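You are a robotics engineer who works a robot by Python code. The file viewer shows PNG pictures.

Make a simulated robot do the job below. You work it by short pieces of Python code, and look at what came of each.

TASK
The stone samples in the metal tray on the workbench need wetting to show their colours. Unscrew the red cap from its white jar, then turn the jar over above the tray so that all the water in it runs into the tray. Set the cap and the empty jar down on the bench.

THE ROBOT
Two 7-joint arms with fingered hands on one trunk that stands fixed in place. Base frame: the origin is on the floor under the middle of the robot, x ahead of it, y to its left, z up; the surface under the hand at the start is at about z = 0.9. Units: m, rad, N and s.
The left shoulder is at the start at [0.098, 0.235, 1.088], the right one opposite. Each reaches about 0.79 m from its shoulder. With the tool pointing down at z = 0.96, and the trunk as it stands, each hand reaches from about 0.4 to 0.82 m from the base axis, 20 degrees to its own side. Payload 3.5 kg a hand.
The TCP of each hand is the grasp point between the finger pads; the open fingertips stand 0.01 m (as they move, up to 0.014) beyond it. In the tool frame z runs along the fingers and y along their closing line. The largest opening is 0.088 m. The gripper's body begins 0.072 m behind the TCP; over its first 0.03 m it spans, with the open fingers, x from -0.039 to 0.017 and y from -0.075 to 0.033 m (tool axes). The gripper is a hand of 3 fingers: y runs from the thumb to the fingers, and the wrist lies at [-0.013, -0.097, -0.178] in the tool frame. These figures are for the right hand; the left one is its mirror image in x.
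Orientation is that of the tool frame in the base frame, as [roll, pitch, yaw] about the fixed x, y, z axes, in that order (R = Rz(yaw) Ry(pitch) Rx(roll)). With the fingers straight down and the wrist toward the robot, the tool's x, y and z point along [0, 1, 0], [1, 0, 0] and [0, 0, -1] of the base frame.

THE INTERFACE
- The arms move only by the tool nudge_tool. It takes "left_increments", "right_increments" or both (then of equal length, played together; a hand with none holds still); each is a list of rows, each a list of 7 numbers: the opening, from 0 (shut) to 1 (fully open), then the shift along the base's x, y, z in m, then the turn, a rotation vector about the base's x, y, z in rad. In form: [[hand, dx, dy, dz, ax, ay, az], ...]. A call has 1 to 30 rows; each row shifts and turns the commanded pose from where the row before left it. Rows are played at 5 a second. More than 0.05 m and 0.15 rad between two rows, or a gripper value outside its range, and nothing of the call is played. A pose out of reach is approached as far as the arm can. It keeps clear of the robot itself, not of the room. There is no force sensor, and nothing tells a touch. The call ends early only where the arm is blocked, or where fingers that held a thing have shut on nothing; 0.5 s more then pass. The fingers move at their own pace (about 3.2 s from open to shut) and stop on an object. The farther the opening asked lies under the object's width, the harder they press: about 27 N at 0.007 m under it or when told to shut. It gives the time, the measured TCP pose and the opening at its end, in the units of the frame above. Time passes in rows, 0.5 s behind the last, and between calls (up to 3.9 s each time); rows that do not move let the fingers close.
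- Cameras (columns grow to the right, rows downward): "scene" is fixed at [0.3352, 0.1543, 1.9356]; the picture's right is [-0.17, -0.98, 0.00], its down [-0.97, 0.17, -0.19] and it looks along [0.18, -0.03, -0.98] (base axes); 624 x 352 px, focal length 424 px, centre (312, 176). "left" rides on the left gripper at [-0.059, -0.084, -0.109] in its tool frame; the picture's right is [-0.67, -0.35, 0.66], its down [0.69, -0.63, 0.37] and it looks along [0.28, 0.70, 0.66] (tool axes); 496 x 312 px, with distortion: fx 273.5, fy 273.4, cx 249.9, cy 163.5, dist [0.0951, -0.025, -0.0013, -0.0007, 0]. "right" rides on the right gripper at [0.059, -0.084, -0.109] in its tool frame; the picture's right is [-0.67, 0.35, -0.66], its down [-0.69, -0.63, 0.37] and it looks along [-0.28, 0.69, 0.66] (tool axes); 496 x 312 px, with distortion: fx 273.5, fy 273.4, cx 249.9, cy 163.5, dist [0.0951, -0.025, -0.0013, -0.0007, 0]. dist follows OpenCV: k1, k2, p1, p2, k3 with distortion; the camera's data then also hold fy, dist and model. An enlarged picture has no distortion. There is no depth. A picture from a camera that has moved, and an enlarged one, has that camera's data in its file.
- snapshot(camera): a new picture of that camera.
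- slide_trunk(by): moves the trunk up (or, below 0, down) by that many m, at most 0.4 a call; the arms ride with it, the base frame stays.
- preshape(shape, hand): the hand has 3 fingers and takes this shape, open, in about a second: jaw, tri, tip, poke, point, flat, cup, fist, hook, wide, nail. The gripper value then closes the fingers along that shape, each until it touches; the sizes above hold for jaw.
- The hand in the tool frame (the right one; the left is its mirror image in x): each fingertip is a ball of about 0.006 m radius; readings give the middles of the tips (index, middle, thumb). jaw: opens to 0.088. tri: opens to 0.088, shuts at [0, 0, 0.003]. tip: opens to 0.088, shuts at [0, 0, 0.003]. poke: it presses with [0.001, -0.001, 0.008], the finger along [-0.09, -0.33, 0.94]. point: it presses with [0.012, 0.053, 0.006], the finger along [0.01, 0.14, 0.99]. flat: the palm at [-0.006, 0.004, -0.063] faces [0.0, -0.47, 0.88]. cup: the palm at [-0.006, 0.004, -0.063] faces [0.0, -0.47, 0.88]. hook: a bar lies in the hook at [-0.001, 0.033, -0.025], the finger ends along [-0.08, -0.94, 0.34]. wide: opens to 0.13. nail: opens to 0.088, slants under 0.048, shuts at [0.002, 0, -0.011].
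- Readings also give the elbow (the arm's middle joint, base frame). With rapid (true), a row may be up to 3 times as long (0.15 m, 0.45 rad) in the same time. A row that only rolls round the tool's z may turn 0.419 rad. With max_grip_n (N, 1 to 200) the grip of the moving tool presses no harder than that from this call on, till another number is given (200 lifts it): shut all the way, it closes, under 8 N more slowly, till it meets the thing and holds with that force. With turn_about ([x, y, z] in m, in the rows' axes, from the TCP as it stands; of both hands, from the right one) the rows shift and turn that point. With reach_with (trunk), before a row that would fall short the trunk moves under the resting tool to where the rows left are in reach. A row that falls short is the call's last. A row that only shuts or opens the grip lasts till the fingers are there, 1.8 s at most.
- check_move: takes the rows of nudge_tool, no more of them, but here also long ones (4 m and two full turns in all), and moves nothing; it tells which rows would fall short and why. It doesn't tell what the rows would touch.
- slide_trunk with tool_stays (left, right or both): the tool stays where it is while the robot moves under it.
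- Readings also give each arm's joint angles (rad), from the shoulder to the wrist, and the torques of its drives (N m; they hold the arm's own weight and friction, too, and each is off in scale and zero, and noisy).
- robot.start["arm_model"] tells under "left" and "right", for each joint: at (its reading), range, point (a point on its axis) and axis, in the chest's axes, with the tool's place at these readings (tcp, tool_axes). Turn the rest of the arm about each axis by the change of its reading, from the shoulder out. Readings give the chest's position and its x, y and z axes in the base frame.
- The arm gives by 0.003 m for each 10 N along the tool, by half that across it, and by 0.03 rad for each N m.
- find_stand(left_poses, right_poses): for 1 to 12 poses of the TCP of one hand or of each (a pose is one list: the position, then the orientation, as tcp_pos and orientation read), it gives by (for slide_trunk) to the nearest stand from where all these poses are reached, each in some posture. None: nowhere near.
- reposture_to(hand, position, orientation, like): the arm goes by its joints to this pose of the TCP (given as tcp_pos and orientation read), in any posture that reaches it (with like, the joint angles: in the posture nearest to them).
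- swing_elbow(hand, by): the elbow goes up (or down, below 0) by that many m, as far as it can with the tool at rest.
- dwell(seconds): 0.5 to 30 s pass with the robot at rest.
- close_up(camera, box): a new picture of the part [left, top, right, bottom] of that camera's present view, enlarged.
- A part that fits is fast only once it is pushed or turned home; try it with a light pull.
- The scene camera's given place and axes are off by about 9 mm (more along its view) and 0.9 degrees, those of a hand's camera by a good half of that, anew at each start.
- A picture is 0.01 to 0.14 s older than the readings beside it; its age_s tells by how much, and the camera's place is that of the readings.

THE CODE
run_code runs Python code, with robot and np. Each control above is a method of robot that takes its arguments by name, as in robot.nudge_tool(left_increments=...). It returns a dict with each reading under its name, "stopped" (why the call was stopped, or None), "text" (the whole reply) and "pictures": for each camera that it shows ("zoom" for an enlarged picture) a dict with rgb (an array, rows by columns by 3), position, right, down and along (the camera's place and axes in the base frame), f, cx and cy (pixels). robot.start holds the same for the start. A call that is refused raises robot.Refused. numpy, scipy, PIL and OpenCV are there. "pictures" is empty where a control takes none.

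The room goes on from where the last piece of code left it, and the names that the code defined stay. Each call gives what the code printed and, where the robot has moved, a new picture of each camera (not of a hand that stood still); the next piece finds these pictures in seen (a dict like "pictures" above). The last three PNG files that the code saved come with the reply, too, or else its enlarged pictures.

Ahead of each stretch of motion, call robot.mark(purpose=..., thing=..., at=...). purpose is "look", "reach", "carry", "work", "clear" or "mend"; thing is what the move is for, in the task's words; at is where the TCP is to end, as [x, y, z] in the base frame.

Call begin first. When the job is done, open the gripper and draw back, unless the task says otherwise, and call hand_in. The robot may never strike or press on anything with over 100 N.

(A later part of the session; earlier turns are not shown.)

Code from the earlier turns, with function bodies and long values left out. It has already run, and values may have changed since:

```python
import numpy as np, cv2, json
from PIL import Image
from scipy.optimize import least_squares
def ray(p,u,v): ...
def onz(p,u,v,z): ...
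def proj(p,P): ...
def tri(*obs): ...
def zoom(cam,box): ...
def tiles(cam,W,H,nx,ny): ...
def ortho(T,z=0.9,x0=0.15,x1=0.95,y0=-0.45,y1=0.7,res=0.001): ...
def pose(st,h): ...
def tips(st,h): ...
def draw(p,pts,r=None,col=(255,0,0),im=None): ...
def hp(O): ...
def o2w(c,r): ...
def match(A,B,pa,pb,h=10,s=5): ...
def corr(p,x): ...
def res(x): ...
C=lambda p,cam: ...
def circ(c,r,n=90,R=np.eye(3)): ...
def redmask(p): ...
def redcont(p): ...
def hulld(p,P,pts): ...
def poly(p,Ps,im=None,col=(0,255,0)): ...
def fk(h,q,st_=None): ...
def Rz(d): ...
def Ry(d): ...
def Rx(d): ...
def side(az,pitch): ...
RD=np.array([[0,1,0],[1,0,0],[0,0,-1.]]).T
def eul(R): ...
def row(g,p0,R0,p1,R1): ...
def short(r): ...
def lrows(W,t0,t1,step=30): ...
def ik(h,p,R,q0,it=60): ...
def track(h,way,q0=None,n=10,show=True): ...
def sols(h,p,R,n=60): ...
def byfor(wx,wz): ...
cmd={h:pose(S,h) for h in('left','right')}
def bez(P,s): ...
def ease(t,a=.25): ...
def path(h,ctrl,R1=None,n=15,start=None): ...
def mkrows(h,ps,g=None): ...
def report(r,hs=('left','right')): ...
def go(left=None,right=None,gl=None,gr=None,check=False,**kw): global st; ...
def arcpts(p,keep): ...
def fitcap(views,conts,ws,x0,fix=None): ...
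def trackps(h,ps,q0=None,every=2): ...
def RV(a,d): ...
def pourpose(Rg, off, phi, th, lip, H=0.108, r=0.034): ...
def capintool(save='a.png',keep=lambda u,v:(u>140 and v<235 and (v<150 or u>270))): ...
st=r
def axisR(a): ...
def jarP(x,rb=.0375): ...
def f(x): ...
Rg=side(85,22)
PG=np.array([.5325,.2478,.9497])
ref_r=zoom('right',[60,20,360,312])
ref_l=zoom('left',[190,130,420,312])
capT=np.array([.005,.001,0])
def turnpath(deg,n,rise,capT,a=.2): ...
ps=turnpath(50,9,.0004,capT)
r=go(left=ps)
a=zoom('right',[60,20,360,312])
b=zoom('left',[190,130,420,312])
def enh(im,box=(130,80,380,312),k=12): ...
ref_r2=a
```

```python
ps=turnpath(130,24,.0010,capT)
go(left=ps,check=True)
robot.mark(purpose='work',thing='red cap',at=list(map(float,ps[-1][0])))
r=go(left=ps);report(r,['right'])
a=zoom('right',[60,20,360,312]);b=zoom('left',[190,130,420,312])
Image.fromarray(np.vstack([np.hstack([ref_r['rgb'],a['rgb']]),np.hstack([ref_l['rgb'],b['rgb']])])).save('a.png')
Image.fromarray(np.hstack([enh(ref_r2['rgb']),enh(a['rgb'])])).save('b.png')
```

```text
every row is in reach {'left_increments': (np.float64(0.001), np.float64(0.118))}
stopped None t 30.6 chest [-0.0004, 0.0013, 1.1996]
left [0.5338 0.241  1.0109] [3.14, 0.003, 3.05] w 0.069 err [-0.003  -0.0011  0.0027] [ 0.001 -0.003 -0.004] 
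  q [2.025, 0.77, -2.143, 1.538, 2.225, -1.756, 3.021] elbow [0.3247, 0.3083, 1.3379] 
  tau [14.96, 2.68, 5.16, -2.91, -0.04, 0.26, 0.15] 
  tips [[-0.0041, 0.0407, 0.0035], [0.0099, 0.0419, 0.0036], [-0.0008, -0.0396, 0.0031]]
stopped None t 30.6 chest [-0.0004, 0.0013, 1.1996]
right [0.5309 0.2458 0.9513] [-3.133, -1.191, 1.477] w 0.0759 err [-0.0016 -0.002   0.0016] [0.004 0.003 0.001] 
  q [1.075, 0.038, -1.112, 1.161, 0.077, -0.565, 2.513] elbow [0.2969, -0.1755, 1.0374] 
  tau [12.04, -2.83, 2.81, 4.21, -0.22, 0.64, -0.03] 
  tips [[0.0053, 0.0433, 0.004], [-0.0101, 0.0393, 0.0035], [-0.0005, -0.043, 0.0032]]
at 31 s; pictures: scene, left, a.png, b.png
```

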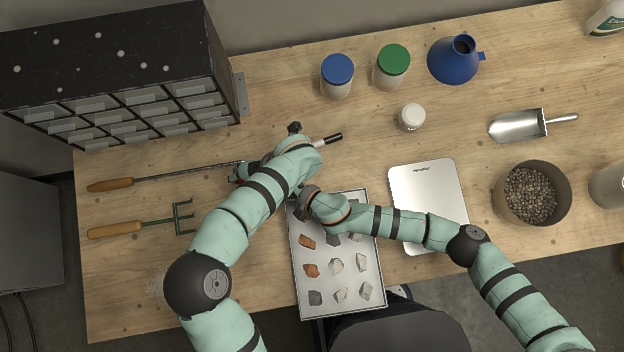

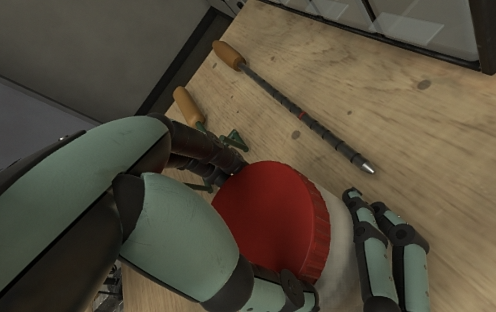

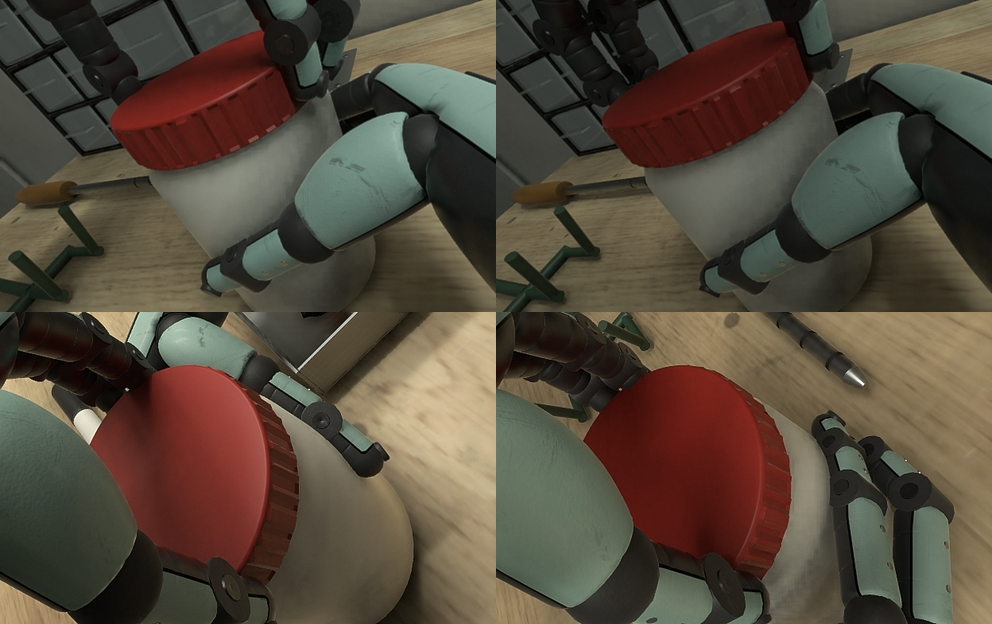

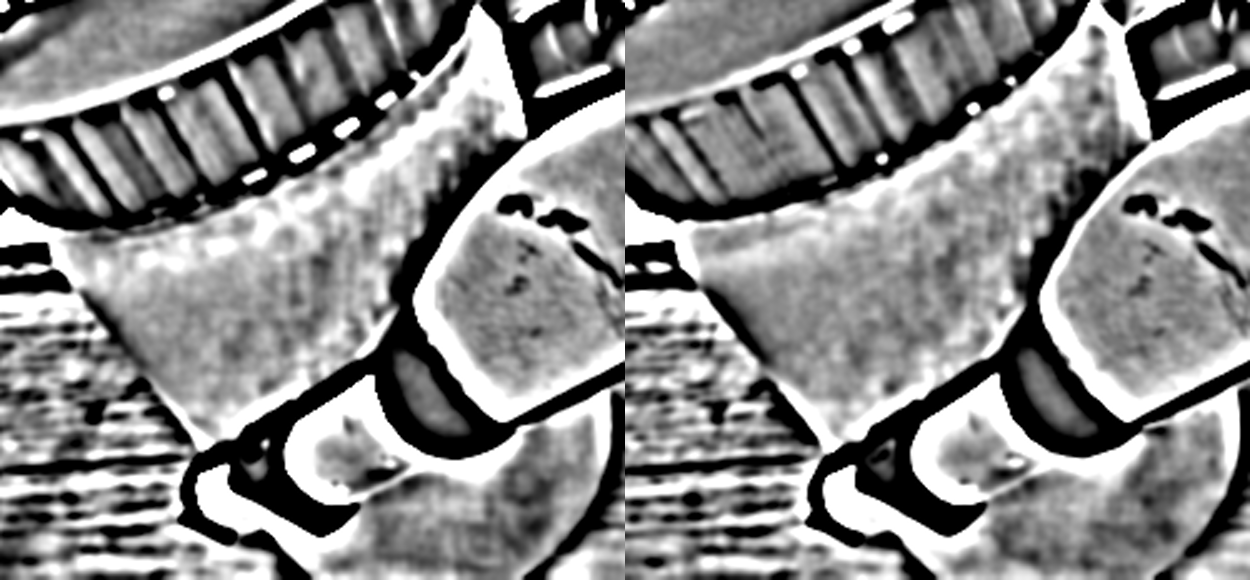

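```python
ref_r3=a
p0,R0_=cmd['left'];cax=p0+R0_@capT;print(cax)
capT2=np.array([.002,.0005,0]);n=20;ps=[(p0,R0_)]
for k in range(1,n+1):
    s=ease(k/n);R=Rz(-180*s)@R0_;ct=capT+(capT2-capT)*min(1,k/6)
    ps.append((cax-R@ct+[0,0,-.0005*s],R))
n=26;ps=[(p0,R0_)]
for k in range(1,n+1):
    s=ease(k/n,.15);R=Rz(-180*s)@R0_;ct=capT+(capT2-capT)*min(1,k/6)
    ps.append((cax-R@ct+[0,0,-.0003*s],R))
go(left=ps,gl=1,check=True)
robot.mark(purpose='work',thing='red cap',at=list(map(float,ps[-1][0])))
r=go(left=ps,gl=1)
a=zoom('right',[60,20,360,312]);b=zoom('left',[190,130,420,312])
Image.fromarray(np.vstack([np.hstack([ref_r['rgb'],a['rgb']]),np.hstack([ref_l['rgb'],b['rgb']])])).save('a.png')
```

```text
[0.53189382 0.24356803 1.0082    ]
every row is in reach {'left_increments': (np.float64(0.001), np.float64(0.142))}
stopped None t 37.5 chest [-0.0001, 0.0005, 1.2009]
left [0.5275 0.2433 1.0123] [3.138, -0.004, -0.086] w 0.0854 err [-0.0024 -0.0009  0.0044] [-0.004 -0.004  0.001] 
  q [1.367, 1.133, -1.262, 1.323, 2.686, -1.496, -0.883] elbow [0.2804, 0.4444, 1.219] 
  tau [11.97, 5.71, 5.77, -0.64, 0.29, 0.24, 0.07] 
  tips [[-0.006, 0.0485, 0.0014], [0.0093, 0.0501, 0.0037], [-0.0008, -0.0503, 0.0008]]
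at 38 s; pictures: scene, left, a.png
```

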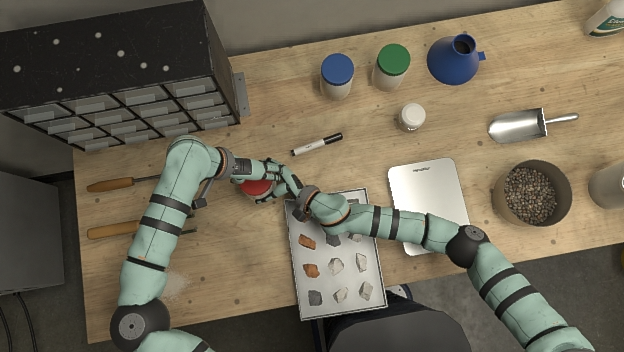

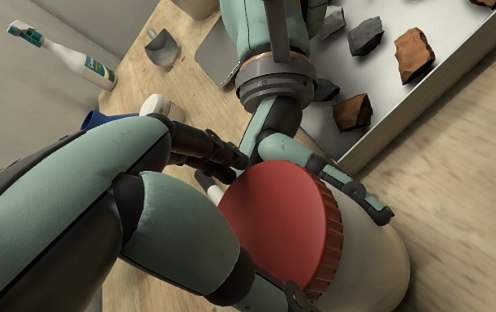

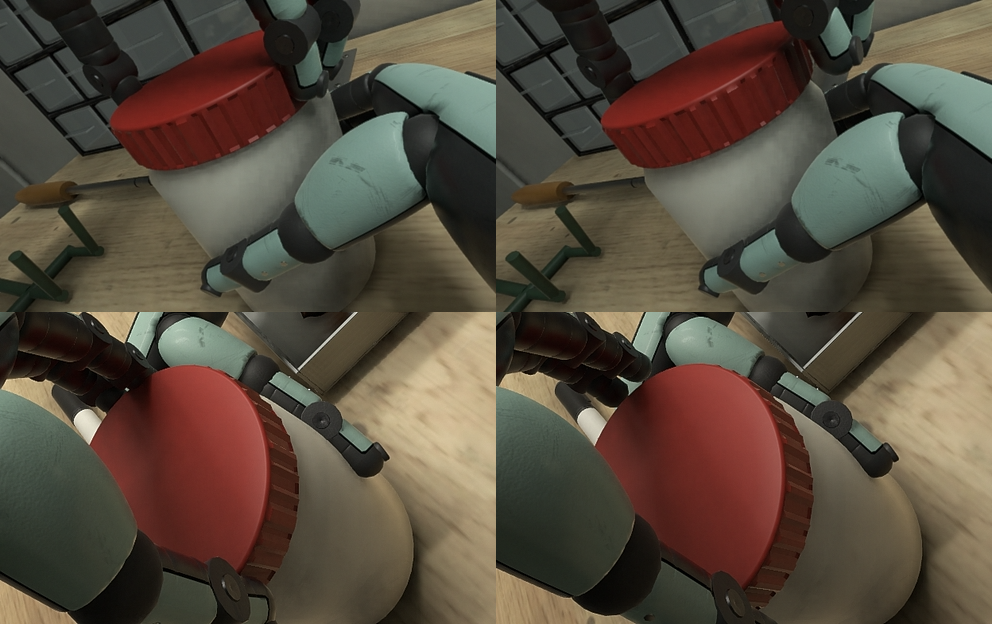

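```python
p0,R0_=cmd['left'];p1=p0+[0,0,-.0024]
robot.mark(purpose='work',thing='red cap',at=list(map(float,p1)))
save=cmd['left'];cmd['left']=(p1,R0_);tp=turnpath(180,27,.002,capT2,a=.18);cmd['left']=save
ps=[(p1,R0_)]*3+tp
go(left=ps,gl=[1]+[0]*29,check=True)
r=go(left=ps,gl=[1]+[0]*29);report(r,['right'])
a=zoom('right',[60,20,360,312]);b=zoom('left',[190,130,420,312])
Image.fromarray(np.vstack([np.hstack([ref_r3['rgb'],a['rgb']]),np.hstack([ref_l['rgb'],b['rgb']])])).save('a.png')
```

```text
every row is in reach {'left_increments': (np.float64(0.002), np.float64(0.142))}
stopped None t 44.9 chest [-0.001, 0.0014, 1.1999]
left [0.5317 0.2443 1.0124] [3.136, 0.0, 3.06] w 0.0726 err [-0.0021  0.0014  0.0049] [ 0.006 -0.     0.006] 
  q [2.032, 0.773, -2.152, 1.545, 2.232, -1.758, 3.03] elbow [0.3234, 0.3069, 1.3382] 
  tau [14.24, 2.78, 4.57, -2.76, -0.09, 0.03, 0.08] 
  tips [[-0.0057, 0.039, 0.0036], [0.0099, 0.0386, 0.0038], [-0.0008, -0.0427, 0.0029]]
stopped None t 44.9 chest [-0.001, 0.0014, 1.1999]
right [0.5302 0.2453 0.9514] [-3.138, -1.191, 1.479] w 0.0759 err [-0.0023 -0.0025  0.0017] [ 0.004  0.001 -0.001] 
  q [1.072, 0.037, -1.11, 1.161, 0.072, -0.567, 2.513] elbow [0.2982, -0.1751, 1.0363] 
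  tau [11.69, -1.62, 2.42, 3.75, 0.04, 0.31, -0.07] 
  tips [[0.0054, 0.0434, 0.0042], [-0.0101, 0.0393, 0.0035], [-0.0011, -0.0425, 0.0025]]
at 45 s; pictures: scene, left, a.png
```

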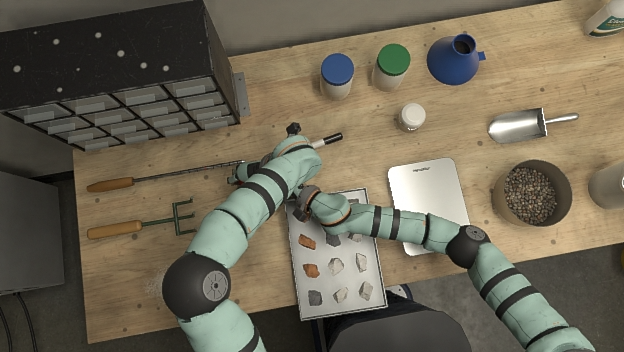

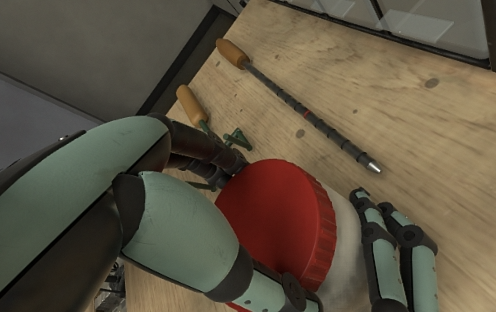

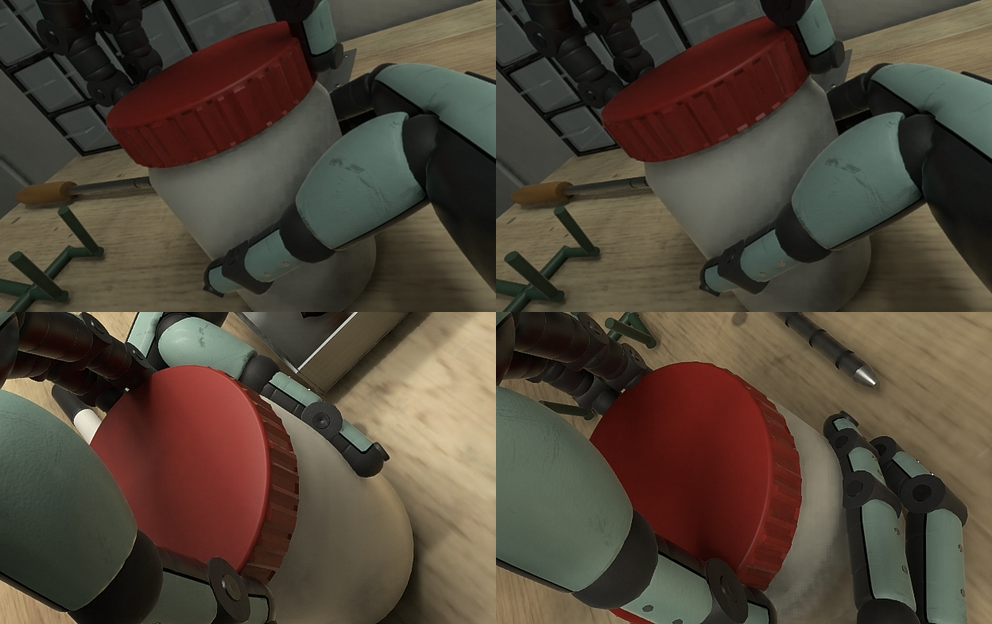

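```python
ref_r4=a
p0,R0_=cmd['left']
robot.mark(purpose='work',thing='red cap',at=list(map(float,p0+[0,0,.005])))
r=go(left=path('left',[p0+[0,0,.005]],n=3));report(r,['right'])
a=zoom('right',[60,20,360,312]);b2=zoom('left',[190,130,420,312])
Image.fromarray(np.vstack([np.hstack([ref_r4['rgb'],a['rgb']]),np.hstack([b['rgb'],b2['rgb']])])).save('a.png')
```

```text
stopped None t 45.7 chest [-0.0009, 0.001, 1.1999]
left [0.5331 0.2418 1.0155] [3.138, -0.002, 3.058] w 0.0726 err [-0.0007 -0.0011  0.003 ] [0.004 0.002 0.004] 
  q [2.039, 0.773, -2.15, 1.543, 2.244, -1.765, 3.025] elbow [0.3225, 0.3096, 1.3413] 
  tau [14.04, 3.47, 5.18, -2.5, 0.0, 0.0, 0.0] 
  tips [[-0.0057, 0.039, 0.0036], [0.0099, 0.0386, 0.0038], [0.0004, -0.0424, 0.0035]]
stopped None t 45.7 chest [-0.0009, 0.001, 1.1999]
right [0.5302 0.2449 0.9515] [-3.138, -1.191, 1.479] w 0.0759 err [-0.0023 -0.0029  0.0018] [ 0.004  0.001 -0.001] 
  q [1.072, 0.037, -1.108, 1.161, 0.072, -0.569, 2.513] elbow [0.2982, -0.1751, 1.0363] 
  tau [11.34, -1.63, 2.51, 3.97, -0.07, 0.38, -0.04] 
  tips [[0.0054, 0.0434, 0.0042], [-0.0101, 0.0393, 0.0035], [-0.0011, -0.0425, 0.0025]]
at 46 s; pictures: scene, left, a.png
```

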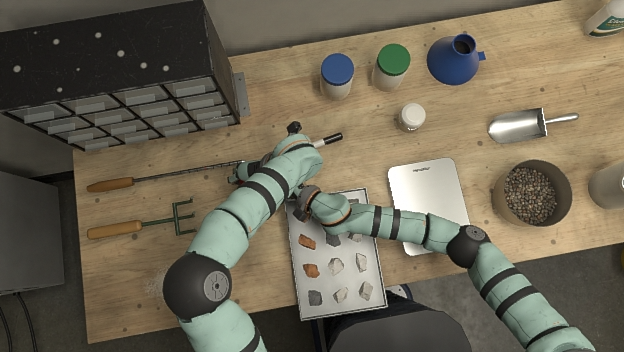

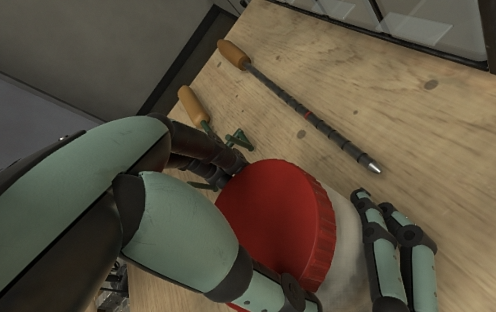

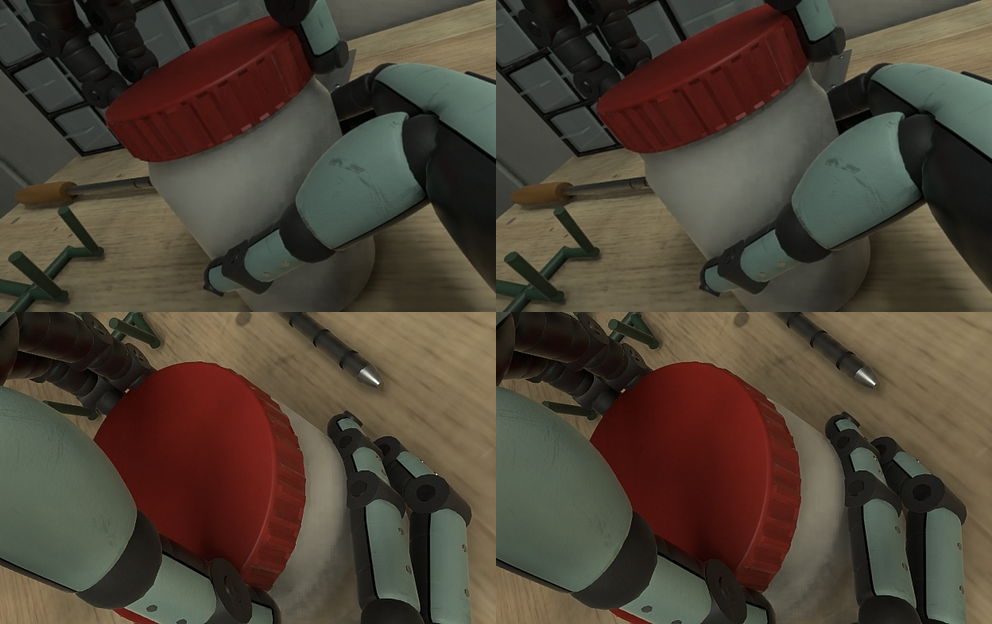

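```python
def crop(p,box,k=5,g=2.2): return cv2.resize(np.clip(p['rgb'][box[1]:box[3],box[0]:box[2]]*g,0,255).astype(np.uint8),None,fx=k,fy=k,interpolation=cv2.INTER_CUBIC)
L=[ref_r,ref_r3,ref_r4,a]
Image.fromarray(np.vstack([np.hstack([crop(p,bx,4) for p in L]) for bx in([125,130,205,200],[275,50,355,120],[310,242,390,312])])).save('a.png')
```

```text
at 46 s; pictures: a.png
```

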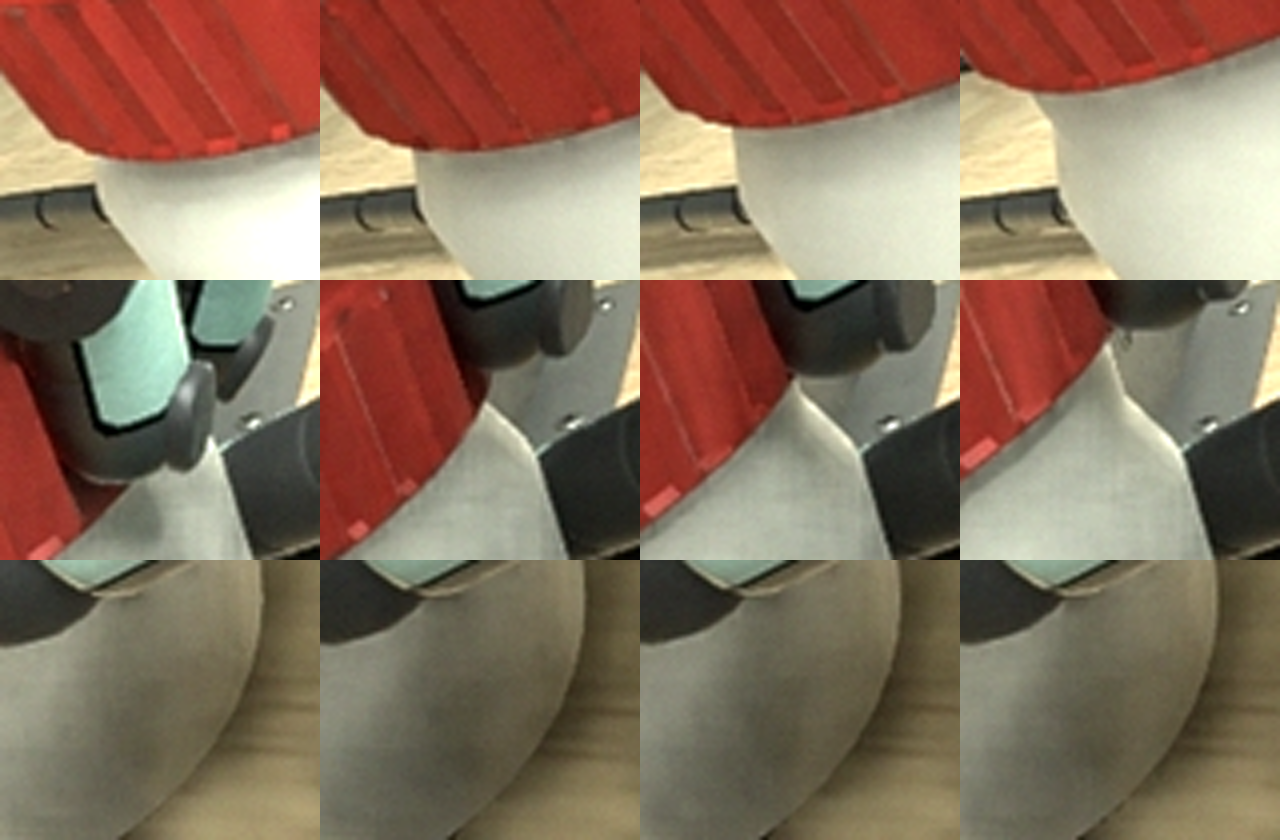

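```python
p0,R0_=cmd['left'];CP=np.array([.42,.325,.909])
robot.mark(purpose='carry',thing='red cap',at=list(map(float,CP)))
r=go(left=path('left',[p0+[0,0,.03]],n=5));report(r,['right'])
a=zoom('right',[20,0,360,312]);Image.fromarray(crop(a,[0,0,496,312],2,1.5)).save('a.png')
p0,R0_=cmd['left']
psl=path('left',[[.47,.31,1.06],[.42,.33,1.04],CP+[0,0,.05],CP],Rz(10)@RD,n=18)
go(left=psl,check=True);trackps('left',psl)
```

```text
stopped None t 47.0 chest [-0.0008, 0.0012, 1.1999]
left [0.534  0.2416 1.0465] [-3.141, -0.004, 3.056] w 0.0723 err [ 0.0002 -0.0013  0.004 ] [-0.     0.004  0.002] 
  q [2.098, 0.794, -2.149, 1.539, 2.304, -1.813, 3.0] elbow [0.3141, 0.3091, 1.3597] 
  tau [13.06, 3.29, 3.71, -3.04, -0.19, -0.34, 0.03] 
  tips [[-0.0057, 0.039, 0.0036], [0.0099, 0.0386, 0.0038], [0.0004, -0.0424, 0.0035]]
stopped None t 47.0 chest [-0.0008, 0.0012, 1.1999]
right [0.5292 0.2465 0.9511] [-3.138, -1.189, 1.48] w 0.076 err [-0.0033 -0.0013  0.0014] [ 0.002  0.001 -0.   ] 
  q [1.072, 0.035, -1.108, 1.157, 0.066, -0.567, 2.513] elbow [0.2929, -0.1754, 1.035] 
  tau [11.81, -0.42, 3.13, 3.38, -0.13, 0.31, 0.05] 
  tips [[0.0054, 0.0434, 0.0042], [-0.0101, 0.0393, 0.0035], [-0.0011, -0.0425, 0.0025]]
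every row is in reach {'left_increments': (np.float64(0.02), np.float64(0.097))}
0 [0.532 0.245 1.043] [ 2.08  0.8  -2.15  1.54  2.27 -1.79  2.98] 0.0 elbow [0.32 0.31 1.35] wrist [0.51 0.15 1.22]
2 [0.515 0.261 1.046] [ 2.11  0.9  -2.15  1.68  2.18 -1.76  2.95] 0.0 elbow [0.3  0.34 1.36] wrist [0.49 0.17 1.22]
4 [0.486 0.287 1.047] [ 2.12  1.08 -2.14  1.91  1.99 -1.71  2.87] 0.0 elbow [0.27 0.38 1.37] wrist [0.44 0.2  1.22]
6 [0.459 0.306 1.037] [ 2.1   1.25 -2.14  2.1   1.78 -1.65  2.76] 0.0 elbow [0.24 0.43 1.36] wrist [0.4  0.23 1.21]
8 [0.44  0.318 1.017] [ 2.03  1.37 -2.14  2.23  1.55 -1.56  2.62] 0.0 elbow [0.22 0.46 1.34] wrist [0.36 0.26 1.19]
10 [0.427 0.324 0.988] [ 1.93  1.45 -2.14  2.3   1.3  -1.43  2.46] 0.0 elbow [0.21 0.48 1.32] wrist [0.34 0.28 1.17]
12 [0.422 0.325 0.955] [ 1.81  1.49 -2.15  2.3   1.05 -1.25  2.31] 0.0 elbow [0.2  0.49 1.3 ] wrist [0.33 0.3  1.13]
14 [0.42  0.325 0.925] [ 1.72  1.49 -2.17  2.27  0.83 -1.08  2.19] 0.0 elbow [0.2  0.49 1.29] wrist [0.32 0.31 1.1 ]
16 [0.42  0.325 0.911] [ 1.68  1.48 -2.18  2.25  0.73 -0.99  2.13] 0.0002 elbow [0.2  0.49 1.28] wrist [0.32 0.32 1.09]
17 [0.42  0.325 0.909] [ 1.67  1.48 -2.18  2.24  0.72 -0.98  2.13] 0.0 elbow [0.2  0.49 1.28] wrist [0.32 0.32 1.09]
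at 47 s; pictures: scene, left, a.png
```

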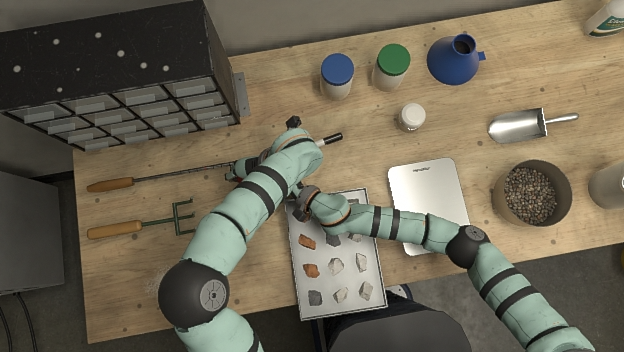

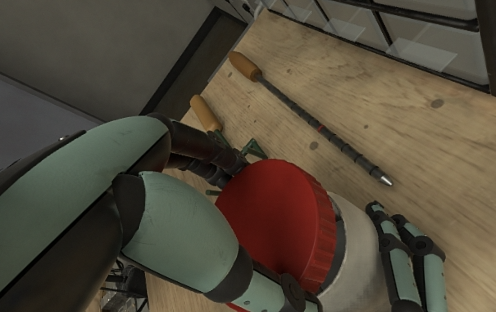

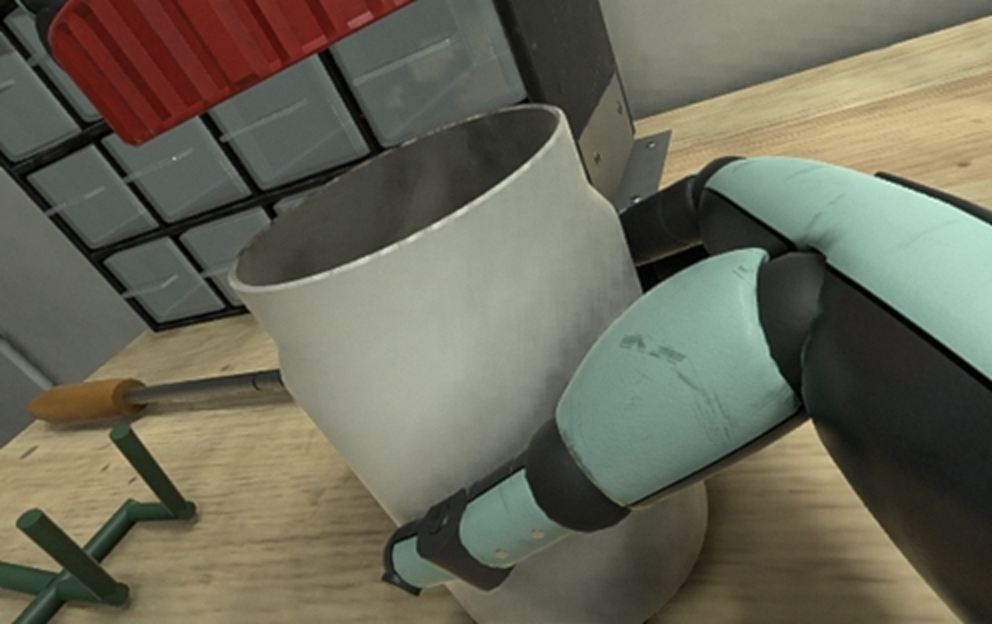

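```python
CP=np.array([.40,.335,.909])
psl=path('left',[[.47,.31,1.055],[.405,.335,1.04],CP+[0,0,.07]],Rz(10)@RD,n=14)
go(left=psl,check=True)
robot.mark(purpose='carry',thing='red cap',at=list(map(float,CP+[0,0,.07])))
r=go(left=psl)
zs=zoom('scene',[225,150,310,220]);Image.fromarray(crop(zs,[0,0,624,352],2,1.3)).save('a.png')
zr=zoom('right',[20,0,360,312])
```

```text
every row is in reach {'left_increments': (np.float64(0.023), np.float64(0.125))}
stopped None t 50.2 chest [-0.001, 0.0027, 1.1997]
left [0.3982 0.3335 0.981 ] [-3.138, -0.001, 1.748] w 0.0716 err [-0.0018 -0.0015  0.002 ] [0.    0.004 0.003] 
  q [1.838, 1.733, -2.115, 2.409, 1.019, -1.072, 1.857] elbow [0.1326, 0.5122, 1.3062] 
  tau [6.0, 1.1, 4.27, -0.26, -0.21, -0.01, 0.04] 
  tips [[-0.0054, 0.0381, 0.0038], [0.0094, 0.0379, 0.0041], [-0.0004, -0.0437, 0.0033]]
at 50 s; pictures: scene, left, a.png
```

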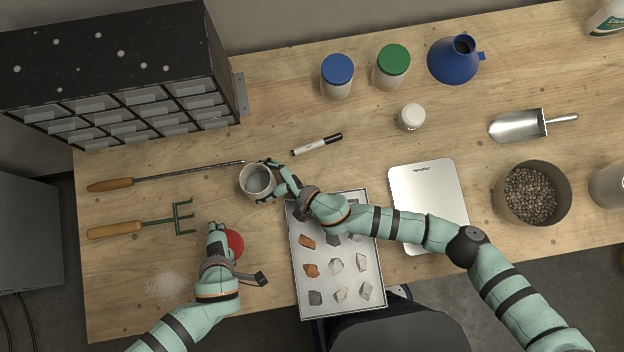

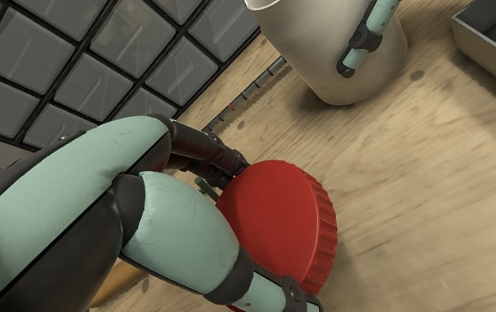

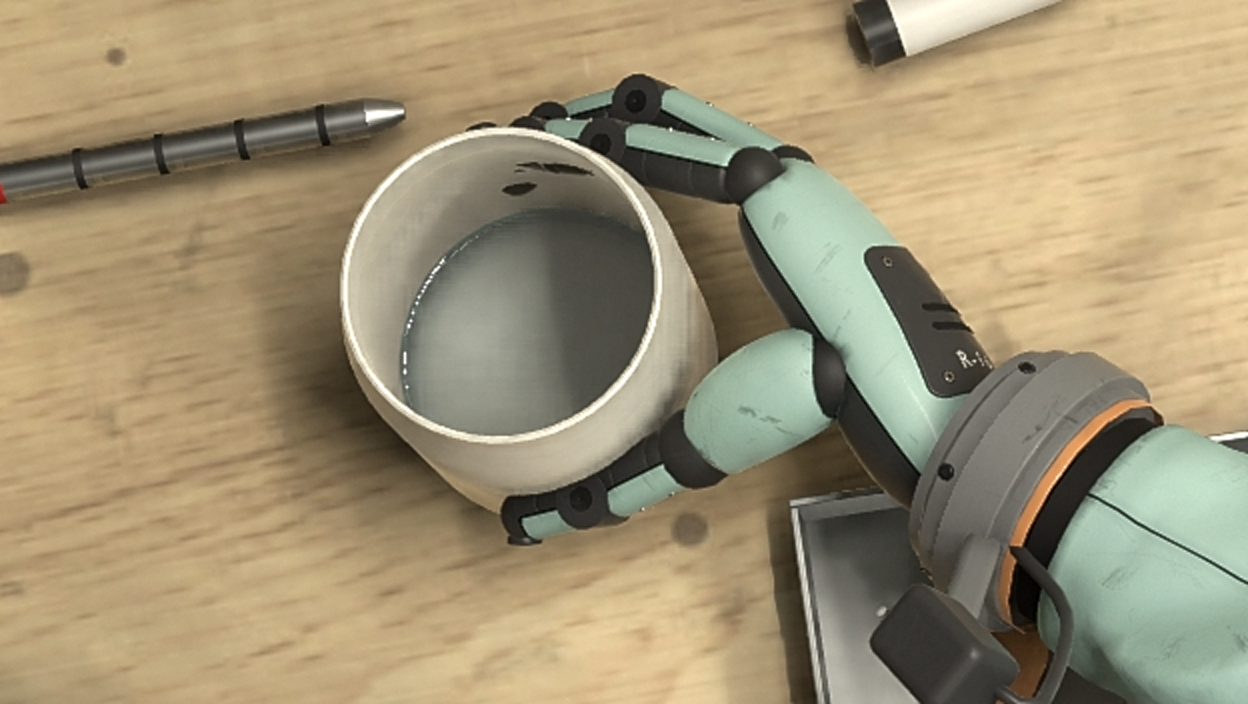

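```python
vs=C(zs,'scene');vr=C(zr,'right');zs_full=zs
rimS=np.array([(341,290),(500,127),(663,285),(500,443),(388,173),(612,172),(615,397),(388,397)])/2.
rimR=np.array([(229,278),(250,244),(330,180),(440,125),(535,103),(563,115),(520,172),(440,226),(330,275),(255,292)])/2.
def f(x):
    P=circ(x[:3],x[3]);return np.r_[hulld(vs,P,rimS)*.45,hulld(vr,P,rimR)*.3]
o=least_squares(f,[.53,.2425,1.01,.035],x_scale=.001);rim=o.x;print('rim',rim.round(4),o.fun.round(1))
wS=np.array([(404,370),(412,312),(445,256),(500,217),(560,208),(630,225)])/2.
for rr in(.035,.036,.037):
    o=least_squares(lambda z:hulld(vs,circ([rim[0],rim[1],z[0]],rr),wS),[.93],x_scale=.01);print(rr,o.x,o.fun.round(1))
pR,RR=pose(st,'right');off=pR-np.array([rim[0],rim[1],.9007]);print(off)
Rg=cmd['right'][1];H=rim[2]-.9007
def lowest(p,R):
    cam=p+R@[.059,-.084,-.109];w=p+R@[-.013,-.097,-.178];ring=p+R@[-.013,-.07,-.14]
    Q=R@Rg.T;b=p-Q@off;jar=np.r_[circ(b,.039,R=Q),circ(b+Q@[0,0,H],.035,R=Q)]
    return dict(cam=(cam-[0,0,.024]).round(3),wr=round(w[2]-.055,3),jar=round(jar[:,2].min(),3))
def pourpath(phi,ths,lipxy,yaw=0):
    out=[]
    for th in ths:
        lz=np.interp(th,[0,45,60,75,90,120,150,180],[1.085,1.04,1.015,.995,.985,.985,1.0,1.02])
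        out.append(pourpose(Rz(yaw)@Rg,Rz(yaw)@off,phi,th,[*lipxy,lz],H,.034))
    return out
for phi,yaw in((50,0),(40,0),(55,10)):
    print('phi',phi,yaw)
    pp=pourpath(phi,range(30,181,5),(.365,.085),yaw)
    p0=cmd['right'][0]
    car=path('right',[p0+[0,0,.09],[.46,.14,1.05],pp[0][0]],pp[0][1],n=14)
    go(right=car[1::2]+pp[2::2],check=True)
    trackps('right',car+pp[1:],every=4)
    for th,(p,R) in list(zip(range(30,181,5),pp))[::3]:print('   ',th,lowest(p,R))
```

```text
0.  -0.4  1.6]
0.036 [0.91756361] [ 0.3 -0.4 -0.3  0.4 -0.4  0.8]
0.037 [0.91260974] [-0.4 -0.4  0.1  0.8 -0.4  0. ]
[0.00025227 0.00201016 0.0504    ]
phi 50 0
every row is in reach {'right_increments': (np.float64(0.06), np.float64(0.175))}
0 [0.532 0.248 0.953] [ 1.09  0.03 -1.11  1.13  0.08 -0.55  2.51] 0.0001 elbow [ 0.3  -0.17  1.04] wrist [0.42 0.09 1.01]
4 [0.514 0.221 1.012] [ 1.14  0.18 -1.12  1.46  0.23 -0.84  2.46] 0.0 elbow [ 0.32 -0.21  1.06] wrist [0.4  0.07 1.07]
8 [0.46  0.135 1.035] [ 1.04  0.45 -1.13  1.96  0.27 -1.14  2.42] 0.0 elbow [ 0.31 -0.3   1.05] wrist [ 0.33 -0.01  1.09]
12 [0.413 0.053 1.022] [ 0.9   0.7  -1.18  2.28  0.15 -1.23  2.39] 0.0 elbow [ 0.27 -0.37  1.05] wrist [ 0.28 -0.09  1.08]
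16 [0.416 0.045 1.022] [ 0.95  0.71 -1.25  2.29  0.06 -1.31  2.27] 0.0 elbow [ 0.28 -0.37  1.06] wrist [ 0.27 -0.09  1.07]
20 [0.418 0.043 1.013] [ 0.99  0.69 -1.37  2.27 -0.11 -1.4   2.12] 0.0 elbow [ 0.29 -0.36  1.06] wrist [ 0.26 -0.08  1.05]
24 [0.413 0.047 1.016] [ 1.05  0.64 -1.49  2.25 -0.23 -1.51  1.94] 0.0 elbow [ 0.3  -0.35  1.07] wrist [ 0.25 -0.07  1.04]
28 [0.403 0.055 1.032] [ 1.14  0.59 -1.59  2.25 -0.29 -1.63  1.73] 0.0 elbow [ 0.31 -0.33  1.08] wrist [ 0.23 -0.06  1.04]
32 [0.389 0.067 1.048] [ 1.23  0.53 -1.69  2.24 -0.32 -1.73  1.5 ] 0.0 elbow [ 0.33 -0.3   1.1 ] wrist [ 0.22 -0.05  1.03]
36 [0.371 0.082 1.065] [ 1.34  0.46 -1.79  2.24 -0.33 -1.81  1.27] 0.0 elbow [ 0.34 -0.28  1.12] wrist [ 0.21 -0.04  1.03]
40 [0.353 0.097 1.075] [ 1.46  0.4  -1.89  2.23 -0.31 -1.87  1.04] 0.0 elbow [ 0.35 -0.25  1.15] wrist [ 0.2  -0.03  1.03]
43 [0.341 0.107 1.079] [ 1.55  0.34 -1.97  2.22 -0.29 -1.89  0.87] 0.0 elbow [ 0.36 -0.23  1.17] wrist [ 0.2  -0.03  1.02]
    30 {'cam': array([0.286, 0.006, 1.067]), 'wr': np.float64(1.022), 'jar': np.float64(0.958)}
    45 {'cam': array([0.279, 0.012, 1.049]), 'wr': np.float64(1.018), 'jar': np.float64(0.959)}
    60 {'cam': array([0.273, 0.017, 1.017]), 'wr': np.float64(1.002), 'jar': np.float64(0.956)}
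    75 {'cam': array([0.268, 0.021, 0.99 ]), 'wr': np.float64(0.988), 'jar': np.float64(0.962)}
    90 {'cam': array([0.265, 0.023, 0.97 ]), 'wr': np.float64(0.981), 'jar': np.float64(0.98)}
    105 {'cam': array([0.265, 0.024, 0.961]), 'wr': np.float64(0.98), 'jar': np.float64(0.984)}
    120 {'cam': array([0.266, 0.023, 0.951]), 'wr': np.float64(0.976), 'jar': np.float64(0.984)}
    135 {'cam': array([0.269, 0.021, 0.949]), 'wr': np.float64(0.977), 'jar': np.float64(0.992)}
    150 {'cam': array([0.273, 0.017, 0.949]), 'wr': np.float64(0.974), 'jar': np.float64(1.0)}
    165 {'cam': array([0.279, 0.012, 0.953]), 'wr': np.float64(0.972), 'jar': np.float64(1.01)}
    180 {'cam': array([0.286, 0.006, 0.959]), 'wr': np.float64(0.969), 'jar': np.float64(1.02)}
phi 40 0
every row is in reach {'right_increments': (np.float64(0.062), np.float64(0.175))}
0 [0.532 0.248 0.953] [ 1.09  0.03 -1.11  1.13  0.08 -0.55  2.51] 0.0002 elbow [ 0.3  -0.17  1.04] wrist [0.42 0.09 1.01]
4 [0.514 0.22  1.012] [ 1.16  0.19 -1.13  1.46  0.29 -0.87  2.45] 0.0 elbow [ 0.32 -0.21  1.06] wrist [0.4  0.07 1.07]
8 [0.458 0.132 1.035] [ 1.08  0.46 -1.14  1.98  0.39 -1.22  2.43] 0.0 elbow [ 0.32 -0.29  1.07] wrist [ 0.33 -0.01  1.1 ]
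12 [0.406 0.046 1.021] [ 0.95  0.71 -1.18  2.32  0.32 -1.36  2.4 ] 0.0 elbow [ 0.28 -0.37  1.06] wrist [ 0.27 -0.09  1.09]
16 [0.408 0.036 1.021] [ 1.01  0.7  -1.24  2.35  0.31 -1.51  2.29] 0.0 elbow [ 0.29 -0.37  1.07] wrist [ 0.26 -0.08  1.1 ]
20 [0.409 0.034 1.013] [ 1.07  0.64 -1.36  2.33  0.24 -1.7   2.13] 0.0 elbow [ 0.3  -0.35  1.08] wrist [ 0.25 -0.07  1.08]
24 [0.406 0.039 1.016] [ 1.12  0.55 -1.46  2.3   0.2  -1.9   1.96] 0.0 elbow [ 0.32 -0.32  1.08] wrist [ 0.23 -0.04  1.07]
28 [0.397 0.049 1.032] [ 1.19  0.45 -1.54  2.28  0.2  -2.09  1.77] 0.0 elbow [ 0.33 -0.28  1.08] wrist [ 0.21 -0.02  1.07]
32 [0.385 0.063 1.048] [ 1.27  0.35 -1.63  2.23  0.21 -2.25  1.58] 0.0 elbow [ 0.33 -0.25  1.09] wrist [ 0.19 -0.    1.06]
36 [0.371 0.081 1.064] [ 1.36  0.26 -1.71  2.18  0.23 -2.37  1.39] 0.0 elbow [ 0.34 -0.21  1.11] wrist [0.18 0.02 1.05]
40 [0.356 0.098 1.075] [ 1.47  0.17 -1.81  2.14  0.27 -2.44  1.2 ] 0.0 elbow [ 0.34 -0.18  1.13] wrist [0.17 0.03 1.04]
43 [0.345 0.111 1.079] [ 1.55  0.12 -1.89  2.1   0.31 -2.48  1.07] 0.0 elbow [ 0.34 -0.16  1.15] wrist [0.17 0.03 1.02]
    30 {'cam': array([0.282, 0.007, 1.077]), 'wr': np.float64(1.038), 'jar': np.float64(0.958)}
    45 {'cam': array([0.274, 0.016, 1.062]), 'wr': np.float64(1.041), 'jar': np.float64(0.959)}
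    60 {'cam': array([0.267, 0.025, 1.034]), 'wr': np.float64(1.031), 'jar': np.float64(0.956)}
    75 {'cam': array([0.26 , 0.033, 1.009]), 'wr': np.float64(1.02), 'jar': np.float64(0.962)}
    90 {'cam': array([0.254, 0.04 , 0.99 ]), 'wr': np.float64(1.014), 'jar': np.float64(0.98)}
    105 {'cam': array([0.25 , 0.045, 0.98 ]), 'wr': np.float64(1.012), 'jar': np.float64(0.984)}
    120 {'cam': array([0.248, 0.047, 0.968]), 'wr': np.float64(1.005), 'jar': np.float64(0.984)}
    135 {'cam': array([0.248, 0.047, 0.963]), 'wr': np.float64(1.0), 'jar': np.float64(0.992)}
    150 {'cam': array([0.25 , 0.045, 0.959]), 'wr': np.float64(0.991), 'jar': np.float64(1.0)}
    165 {'cam': array([0.254, 0.041, 0.958]), 'wr': np.float64(0.981), 'jar': np.float64(1.01)}
    180 {'cam': array([0.259, 0.034, 0.959]), 'wr': np.float64(0.969), 'jar': np.float64(1.02)}
phi 55 10
every row is in reach {'right_increments': (np.float64(0.058), np.float64(0.175))}
0 [0.532 0.248 0.953] [ 1.09  0.03 -1.11  1.13  0.08 -0.55  2.51] 0.0002 elbow [ 0.3  -0.17  1.04] wrist [0.42 0.09 1.01]
4 [0.515 0.221 1.012] [ 1.18  0.21 -1.16  1.45  0.27 -0.76  2.44] 0.0 elbow [ 0.32 -0.22  1.07] wrist [0.4  0.06 1.07]
8 [0.461 0.136 1.035] [ 1.13  0.52 -1.19  1.93  0.32 -0.96  2.38] 0.0 elbow [ 0.32 -0.31  1.08] wrist [ 0.35 -0.02  1.1 ]
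12 [0.415 0.057 1.022] [ 1.02  0.79 -1.23  2.23  0.22 -0.96  2.31] 0.0 elbow [ 0.29 -0.39  1.09] wrist [ 0.31 -0.1   1.09]
16 [0.419 0.049 1.021] [ 1.06  0.8  -1.28  2.26  0.13 -1.07  2.2 ] 0.0 elbow [ 0.29 -0.39  1.1 ] wrist [ 0.3  -0.1   1.08]
20 [0.421 0.048 1.013] [ 1.09  0.75 -1.38  2.26 -0.03 -1.21  2.05] 0.0 elbow [ 0.3  -0.38  1.09] wrist [ 0.28 -0.09  1.07]
24 [0.416 0.051 1.016] [ 1.13  0.7  -1.49  2.26 -0.14 -1.36  1.88] 0.0 elbow [ 0.31 -0.36  1.1 ] wrist [ 0.26 -0.08  1.06]
28 [0.406 0.059 1.032] [ 1.19  0.64 -1.58  2.27 -0.2  -1.52  1.67] 0.0 elbow [ 0.32 -0.34  1.1 ] wrist [ 0.24 -0.06  1.05]
32 [0.39  0.069 1.048] [ 1.27  0.56 -1.68  2.27 -0.26 -1.65  1.46] 0.0 elbow [ 0.33 -0.31  1.11] wrist [ 0.23 -0.05  1.05]
36 [0.372 0.082 1.065] [ 1.36  0.48 -1.78  2.27 -0.29 -1.76  1.23] 0.0 elbow [ 0.34 -0.28  1.13] wrist [ 0.21 -0.04  1.04]
40 [0.352 0.096 1.075] [ 1.46  0.41 -1.88  2.25 -0.3  -1.84  1.01] 0.0 elbow [ 0.35 -0.25  1.15] wrist [ 0.2  -0.03  1.03]
43 [0.339 0.105 1.079] [ 1.54  0.35 -1.96  2.23 -0.3  -1.89  0.86] 0.0 elbow [ 0.36 -0.23  1.16] wrist [ 0.2  -0.03  1.02]
    30 {'cam': array([ 0.299, -0.006,  1.072]), 'wr': np.float64(1.03), 'jar': np.float64(0.958)}
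    45 {'cam': array([ 0.29 , -0.   ,  1.055]), 'wr': np.float64(1.03), 'jar': np.float64(0.959)}
    60 {'cam': array([0.282, 0.005, 1.026]), 'wr': np.float64(1.016), 'jar': np.float64(0.956)}
    75 {'cam': array([0.275, 0.01 , 0.999]), 'wr': np.float64(1.004), 'jar': np.float64(0.962)}
    90 {'cam': array([0.27 , 0.014, 0.98 ]), 'wr': np.float64(0.998), 'jar': np.float64(0.98)}
    105 {'cam': array([0.267, 0.016, 0.97 ]), 'wr': np.float64(0.996), 'jar': np.float64(0.984)}
    120 {'cam': array([0.266, 0.016, 0.959]), 'wr': np.float64(0.991), 'jar': np.float64(0.984)}
    135 {'cam': array([0.268, 0.015, 0.956]), 'wr': np.float64(0.988), 'jar': np.float64(0.992)}
    150 {'cam': array([0.272, 0.013, 0.954]), 'wr': np.float64(0.983), 'jar': np.float64(1.0)}
    165 {'cam': array([0.277, 0.009, 0.956]), 'wr': np.float64(0.977), 'jar': np.float64(1.01)}
    180 {'cam': array([0.285, 0.004, 0.959]), 'wr': np.float64(0.969), 'jar': np.float64(1.02)}
at 50 s; pictures: scene
```

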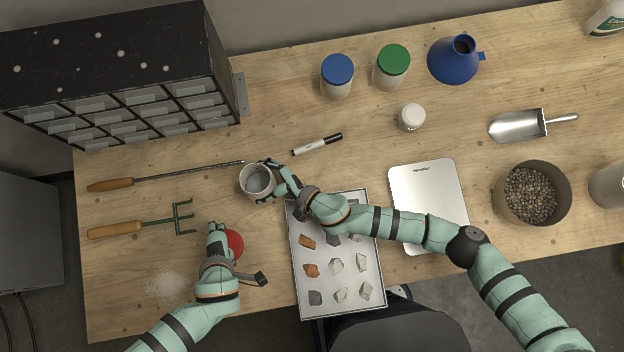

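```python
print(rim.round(4))
phi,yaw=55,10;LIP=(.372,.087)
def pp_(th):
    lz=np.interp(th,[0,45,60,75,90,105,120,150,180],[1.085,1.04,1.017,.995,.982,.983,.990,1.007,1.025])
    return pourpose(Rz(yaw)@Rg,Rz(yaw)@off,phi,th,[*LIP,lz],H,.034)
p0=cmd['right'][0];PG=p0.copy();pe,Re=pp_(55);n=22;car=[]
ax=Rz(phi)@[1,0,0]
for k in range(1,n+1):
    s=ease(k/n);u=ease((k-5)/(n-5),.3)
    car.append((bez([p0,p0+[0,0,.10],[.48,.16,1.055],pe+[0,.01,.02],pe],s),RV(ax,-55*u)@Rz(yaw*u)@Rg))
for p,R in car[::2]:print(p.round(3),lowest(p,R))
q=trackps('right',car,every=5);go(right=car,check=True)
robot.mark(purpose='carry',thing='white jar',at=list(map(float,pe)))
r=go(right=car)
zs=zoom('scene',[260,160,440,330]);zr2=zoom('right',[20,0,360,312])
Image.fromarray(np.hstack([zr['rgb'],zr2['rgb']])).save('a.png');Image.fromarray(zs['rgb']).save('b.png')
```

```text
[0.5289 0.2447 1.01   0.0355]
[0.532 0.248 0.952] {'cam': array([0.442, 0.176, 1.023]), 'wr': np.float64(0.952), 'jar': np.float64(0.901)}
[0.532 0.247 0.968] {'cam': array([0.441, 0.175, 1.04 ]), 'wr': np.float64(0.968), 'jar': np.float64(0.918)}
[0.527 0.239 0.995] {'cam': array([0.437, 0.167, 1.066]), 'wr': np.float64(0.994), 'jar': np.float64(0.944)}
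[0.515 0.218 1.02 ] {'cam': array([0.423, 0.148, 1.09 ]), 'wr': np.float64(1.019), 'jar': np.float64(0.968)}
[0.499 0.189 1.034] {'cam': array([0.4  , 0.123, 1.101]), 'wr': np.float64(1.034), 'jar': np.float64(0.979)}
[0.48  0.156 1.04 ] {'cam': array([0.373, 0.094, 1.101]), 'wr': np.float64(1.041), 'jar': np.float64(0.982)}
[0.461 0.121 1.04 ] {'cam': array([0.345, 0.065, 1.092]), 'wr': np.float64(1.042), 'jar': np.float64(0.979)}
[0.445 0.089 1.036] {'cam': array([0.322, 0.037, 1.079]), 'wr': np.float64(1.038), 'jar': np.float64(0.973)}
[0.433 0.065 1.028] {'cam': array([0.303, 0.016, 1.061]), 'wr': np.float64(1.032), 'jar': np.float64(0.966)}
[0.429 0.053 1.022] {'cam': array([0.294, 0.007, 1.046]), 'wr': np.float64(1.026), 'jar': np.float64(0.961)}
[0.428 0.05  1.018] {'cam': array([0.292, 0.006, 1.038]), 'wr': np.float64(1.023), 'jar': np.float64(0.958)}
0 [0.532 0.248 0.952] [ 1.09  0.03 -1.11  1.12  0.07 -0.54  2.51] 0.0002 elbow [ 0.3  -0.17  1.04] wrist [0.42 0.09 1.01]
5 [0.522 0.23  1.009] [ 1.14  0.15 -1.1   1.38  0.27 -0.74  2.5 ] 0.0 elbow [ 0.32 -0.2   1.06] wrist [0.41 0.07 1.06]
10 [0.48  0.156 1.04 ] [ 1.11  0.43 -1.14  1.83  0.3  -0.97  2.42] 0.0 elbow [ 0.32 -0.28  1.07] wrist [ 0.36 -0.    1.1 ]
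15 [0.438 0.076 1.032] [ 1.08  0.7  -1.24  2.16  0.17 -1.07  2.26] 0.0 elbow [ 0.3  -0.36  1.09] wrist [ 0.31 -0.07  1.09]
20 [0.428 0.05  1.018] [ 1.09  0.77 -1.33  2.23  0.06 -1.11  2.13] 0.0 elbow [ 0.3  -0.38  1.1 ] wrist [ 0.3  -0.09  1.08]
21 [0.428 0.05  1.018] [ 1.09  0.77 -1.33  2.23  0.05 -1.12  2.13] 0.0 elbow [ 0.3  -0.38  1.1 ] wrist [ 0.3  -0.09  1.08]
every row is in reach {'right_increments': (np.float64(0.02), np.float64(0.082))}
stopped None t 54.8 chest [-0.0014, 0.0015, 1.1999]
right [0.4239 0.0489 1.0179] [2.419, -0.341, 2.223] w 0.0759 err [-0.0039 -0.001   0.0002] [-0.004  0.004  0.004] 
  q [1.098, 0.778, -1.34, 2.258, 0.068, -1.141, 2.133] elbow [0.2987, -0.3828, 1.1036] 
  tau [10.4, 3.42, 5.1, 2.72, -0.73, 0.07, 0.06] 
  tips [[0.0034, 0.0438, 0.0042], [-0.0101, 0.0393, 0.0035], [0.0002, -0.0436, 0.0038]]
at 55 s; pictures: scene, right, a.png, b.png
```

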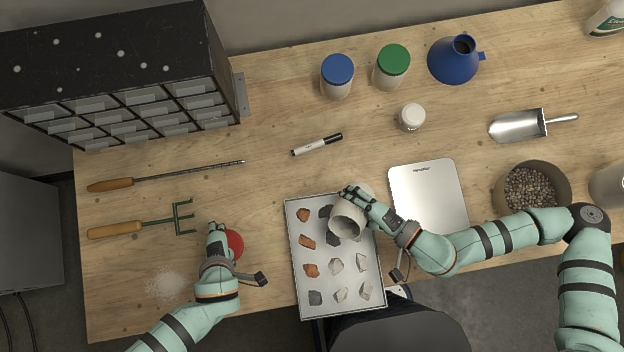

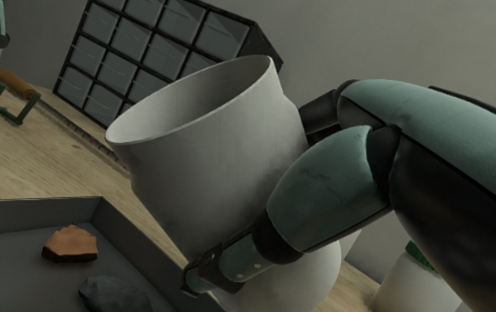

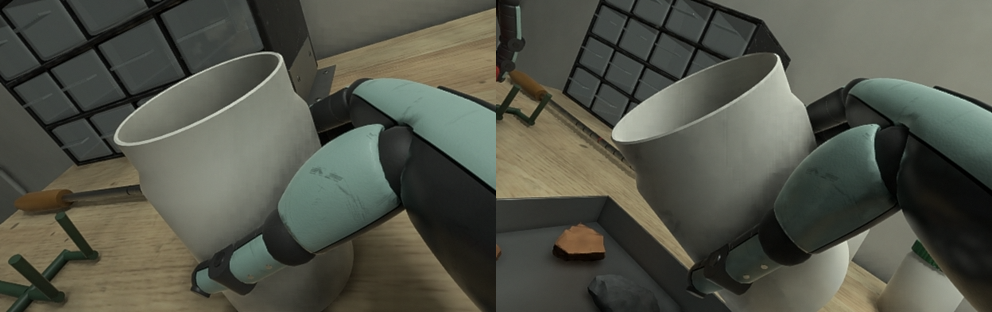

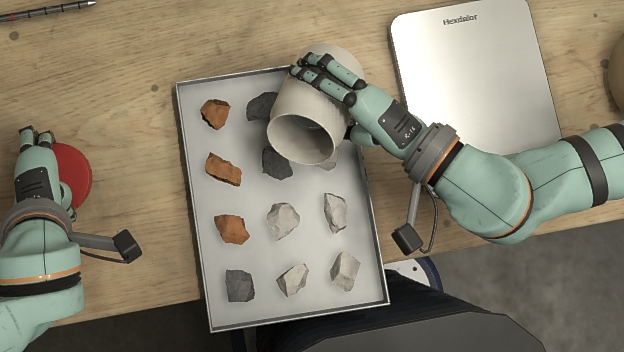

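```python
ths=[55+70*ease(k/30,.12) for k in range(1,31)];ps=[pp_(t) for t in ths]
go(right=ps,check=True)
robot.mark(purpose='work',thing='white jar',at=list(map(float,pp_(170)[0])))
r=go(right=ps)
zs=zoom('scene',[260,160,440,330]);Image.fromarray(crop(zs,[100,0,524,352],2,1)).save('b.png')
```

```text
every row is in reach {'right_increments': (np.float64(0.004), np.float64(0.046))}
stopped None t 61.1 chest [-0.0013, 0.0019, 1.1995]
right [0.3929 0.0718 1.0547] [1.987, 0.813, 2.102] w 0.0759 err [-0.0042  0.0004  0.0012] [ 0.002  0.005 -0.   ] 
  q [1.29, 0.562, -1.669, 2.288, -0.222, -1.669, 1.457] elbow [0.3329, -0.3073, 1.1164] 
  tau [10.24, 2.72, 4.05, 2.75, -0.74, -0.3, 0.01] 
  tips [[0.0034, 0.0438, 0.0042], [-0.0101, 0.0393, 0.0035], [-0.0013, -0.0423, 0.0028]]
at 61 s; pictures: scene, right, b.png
```

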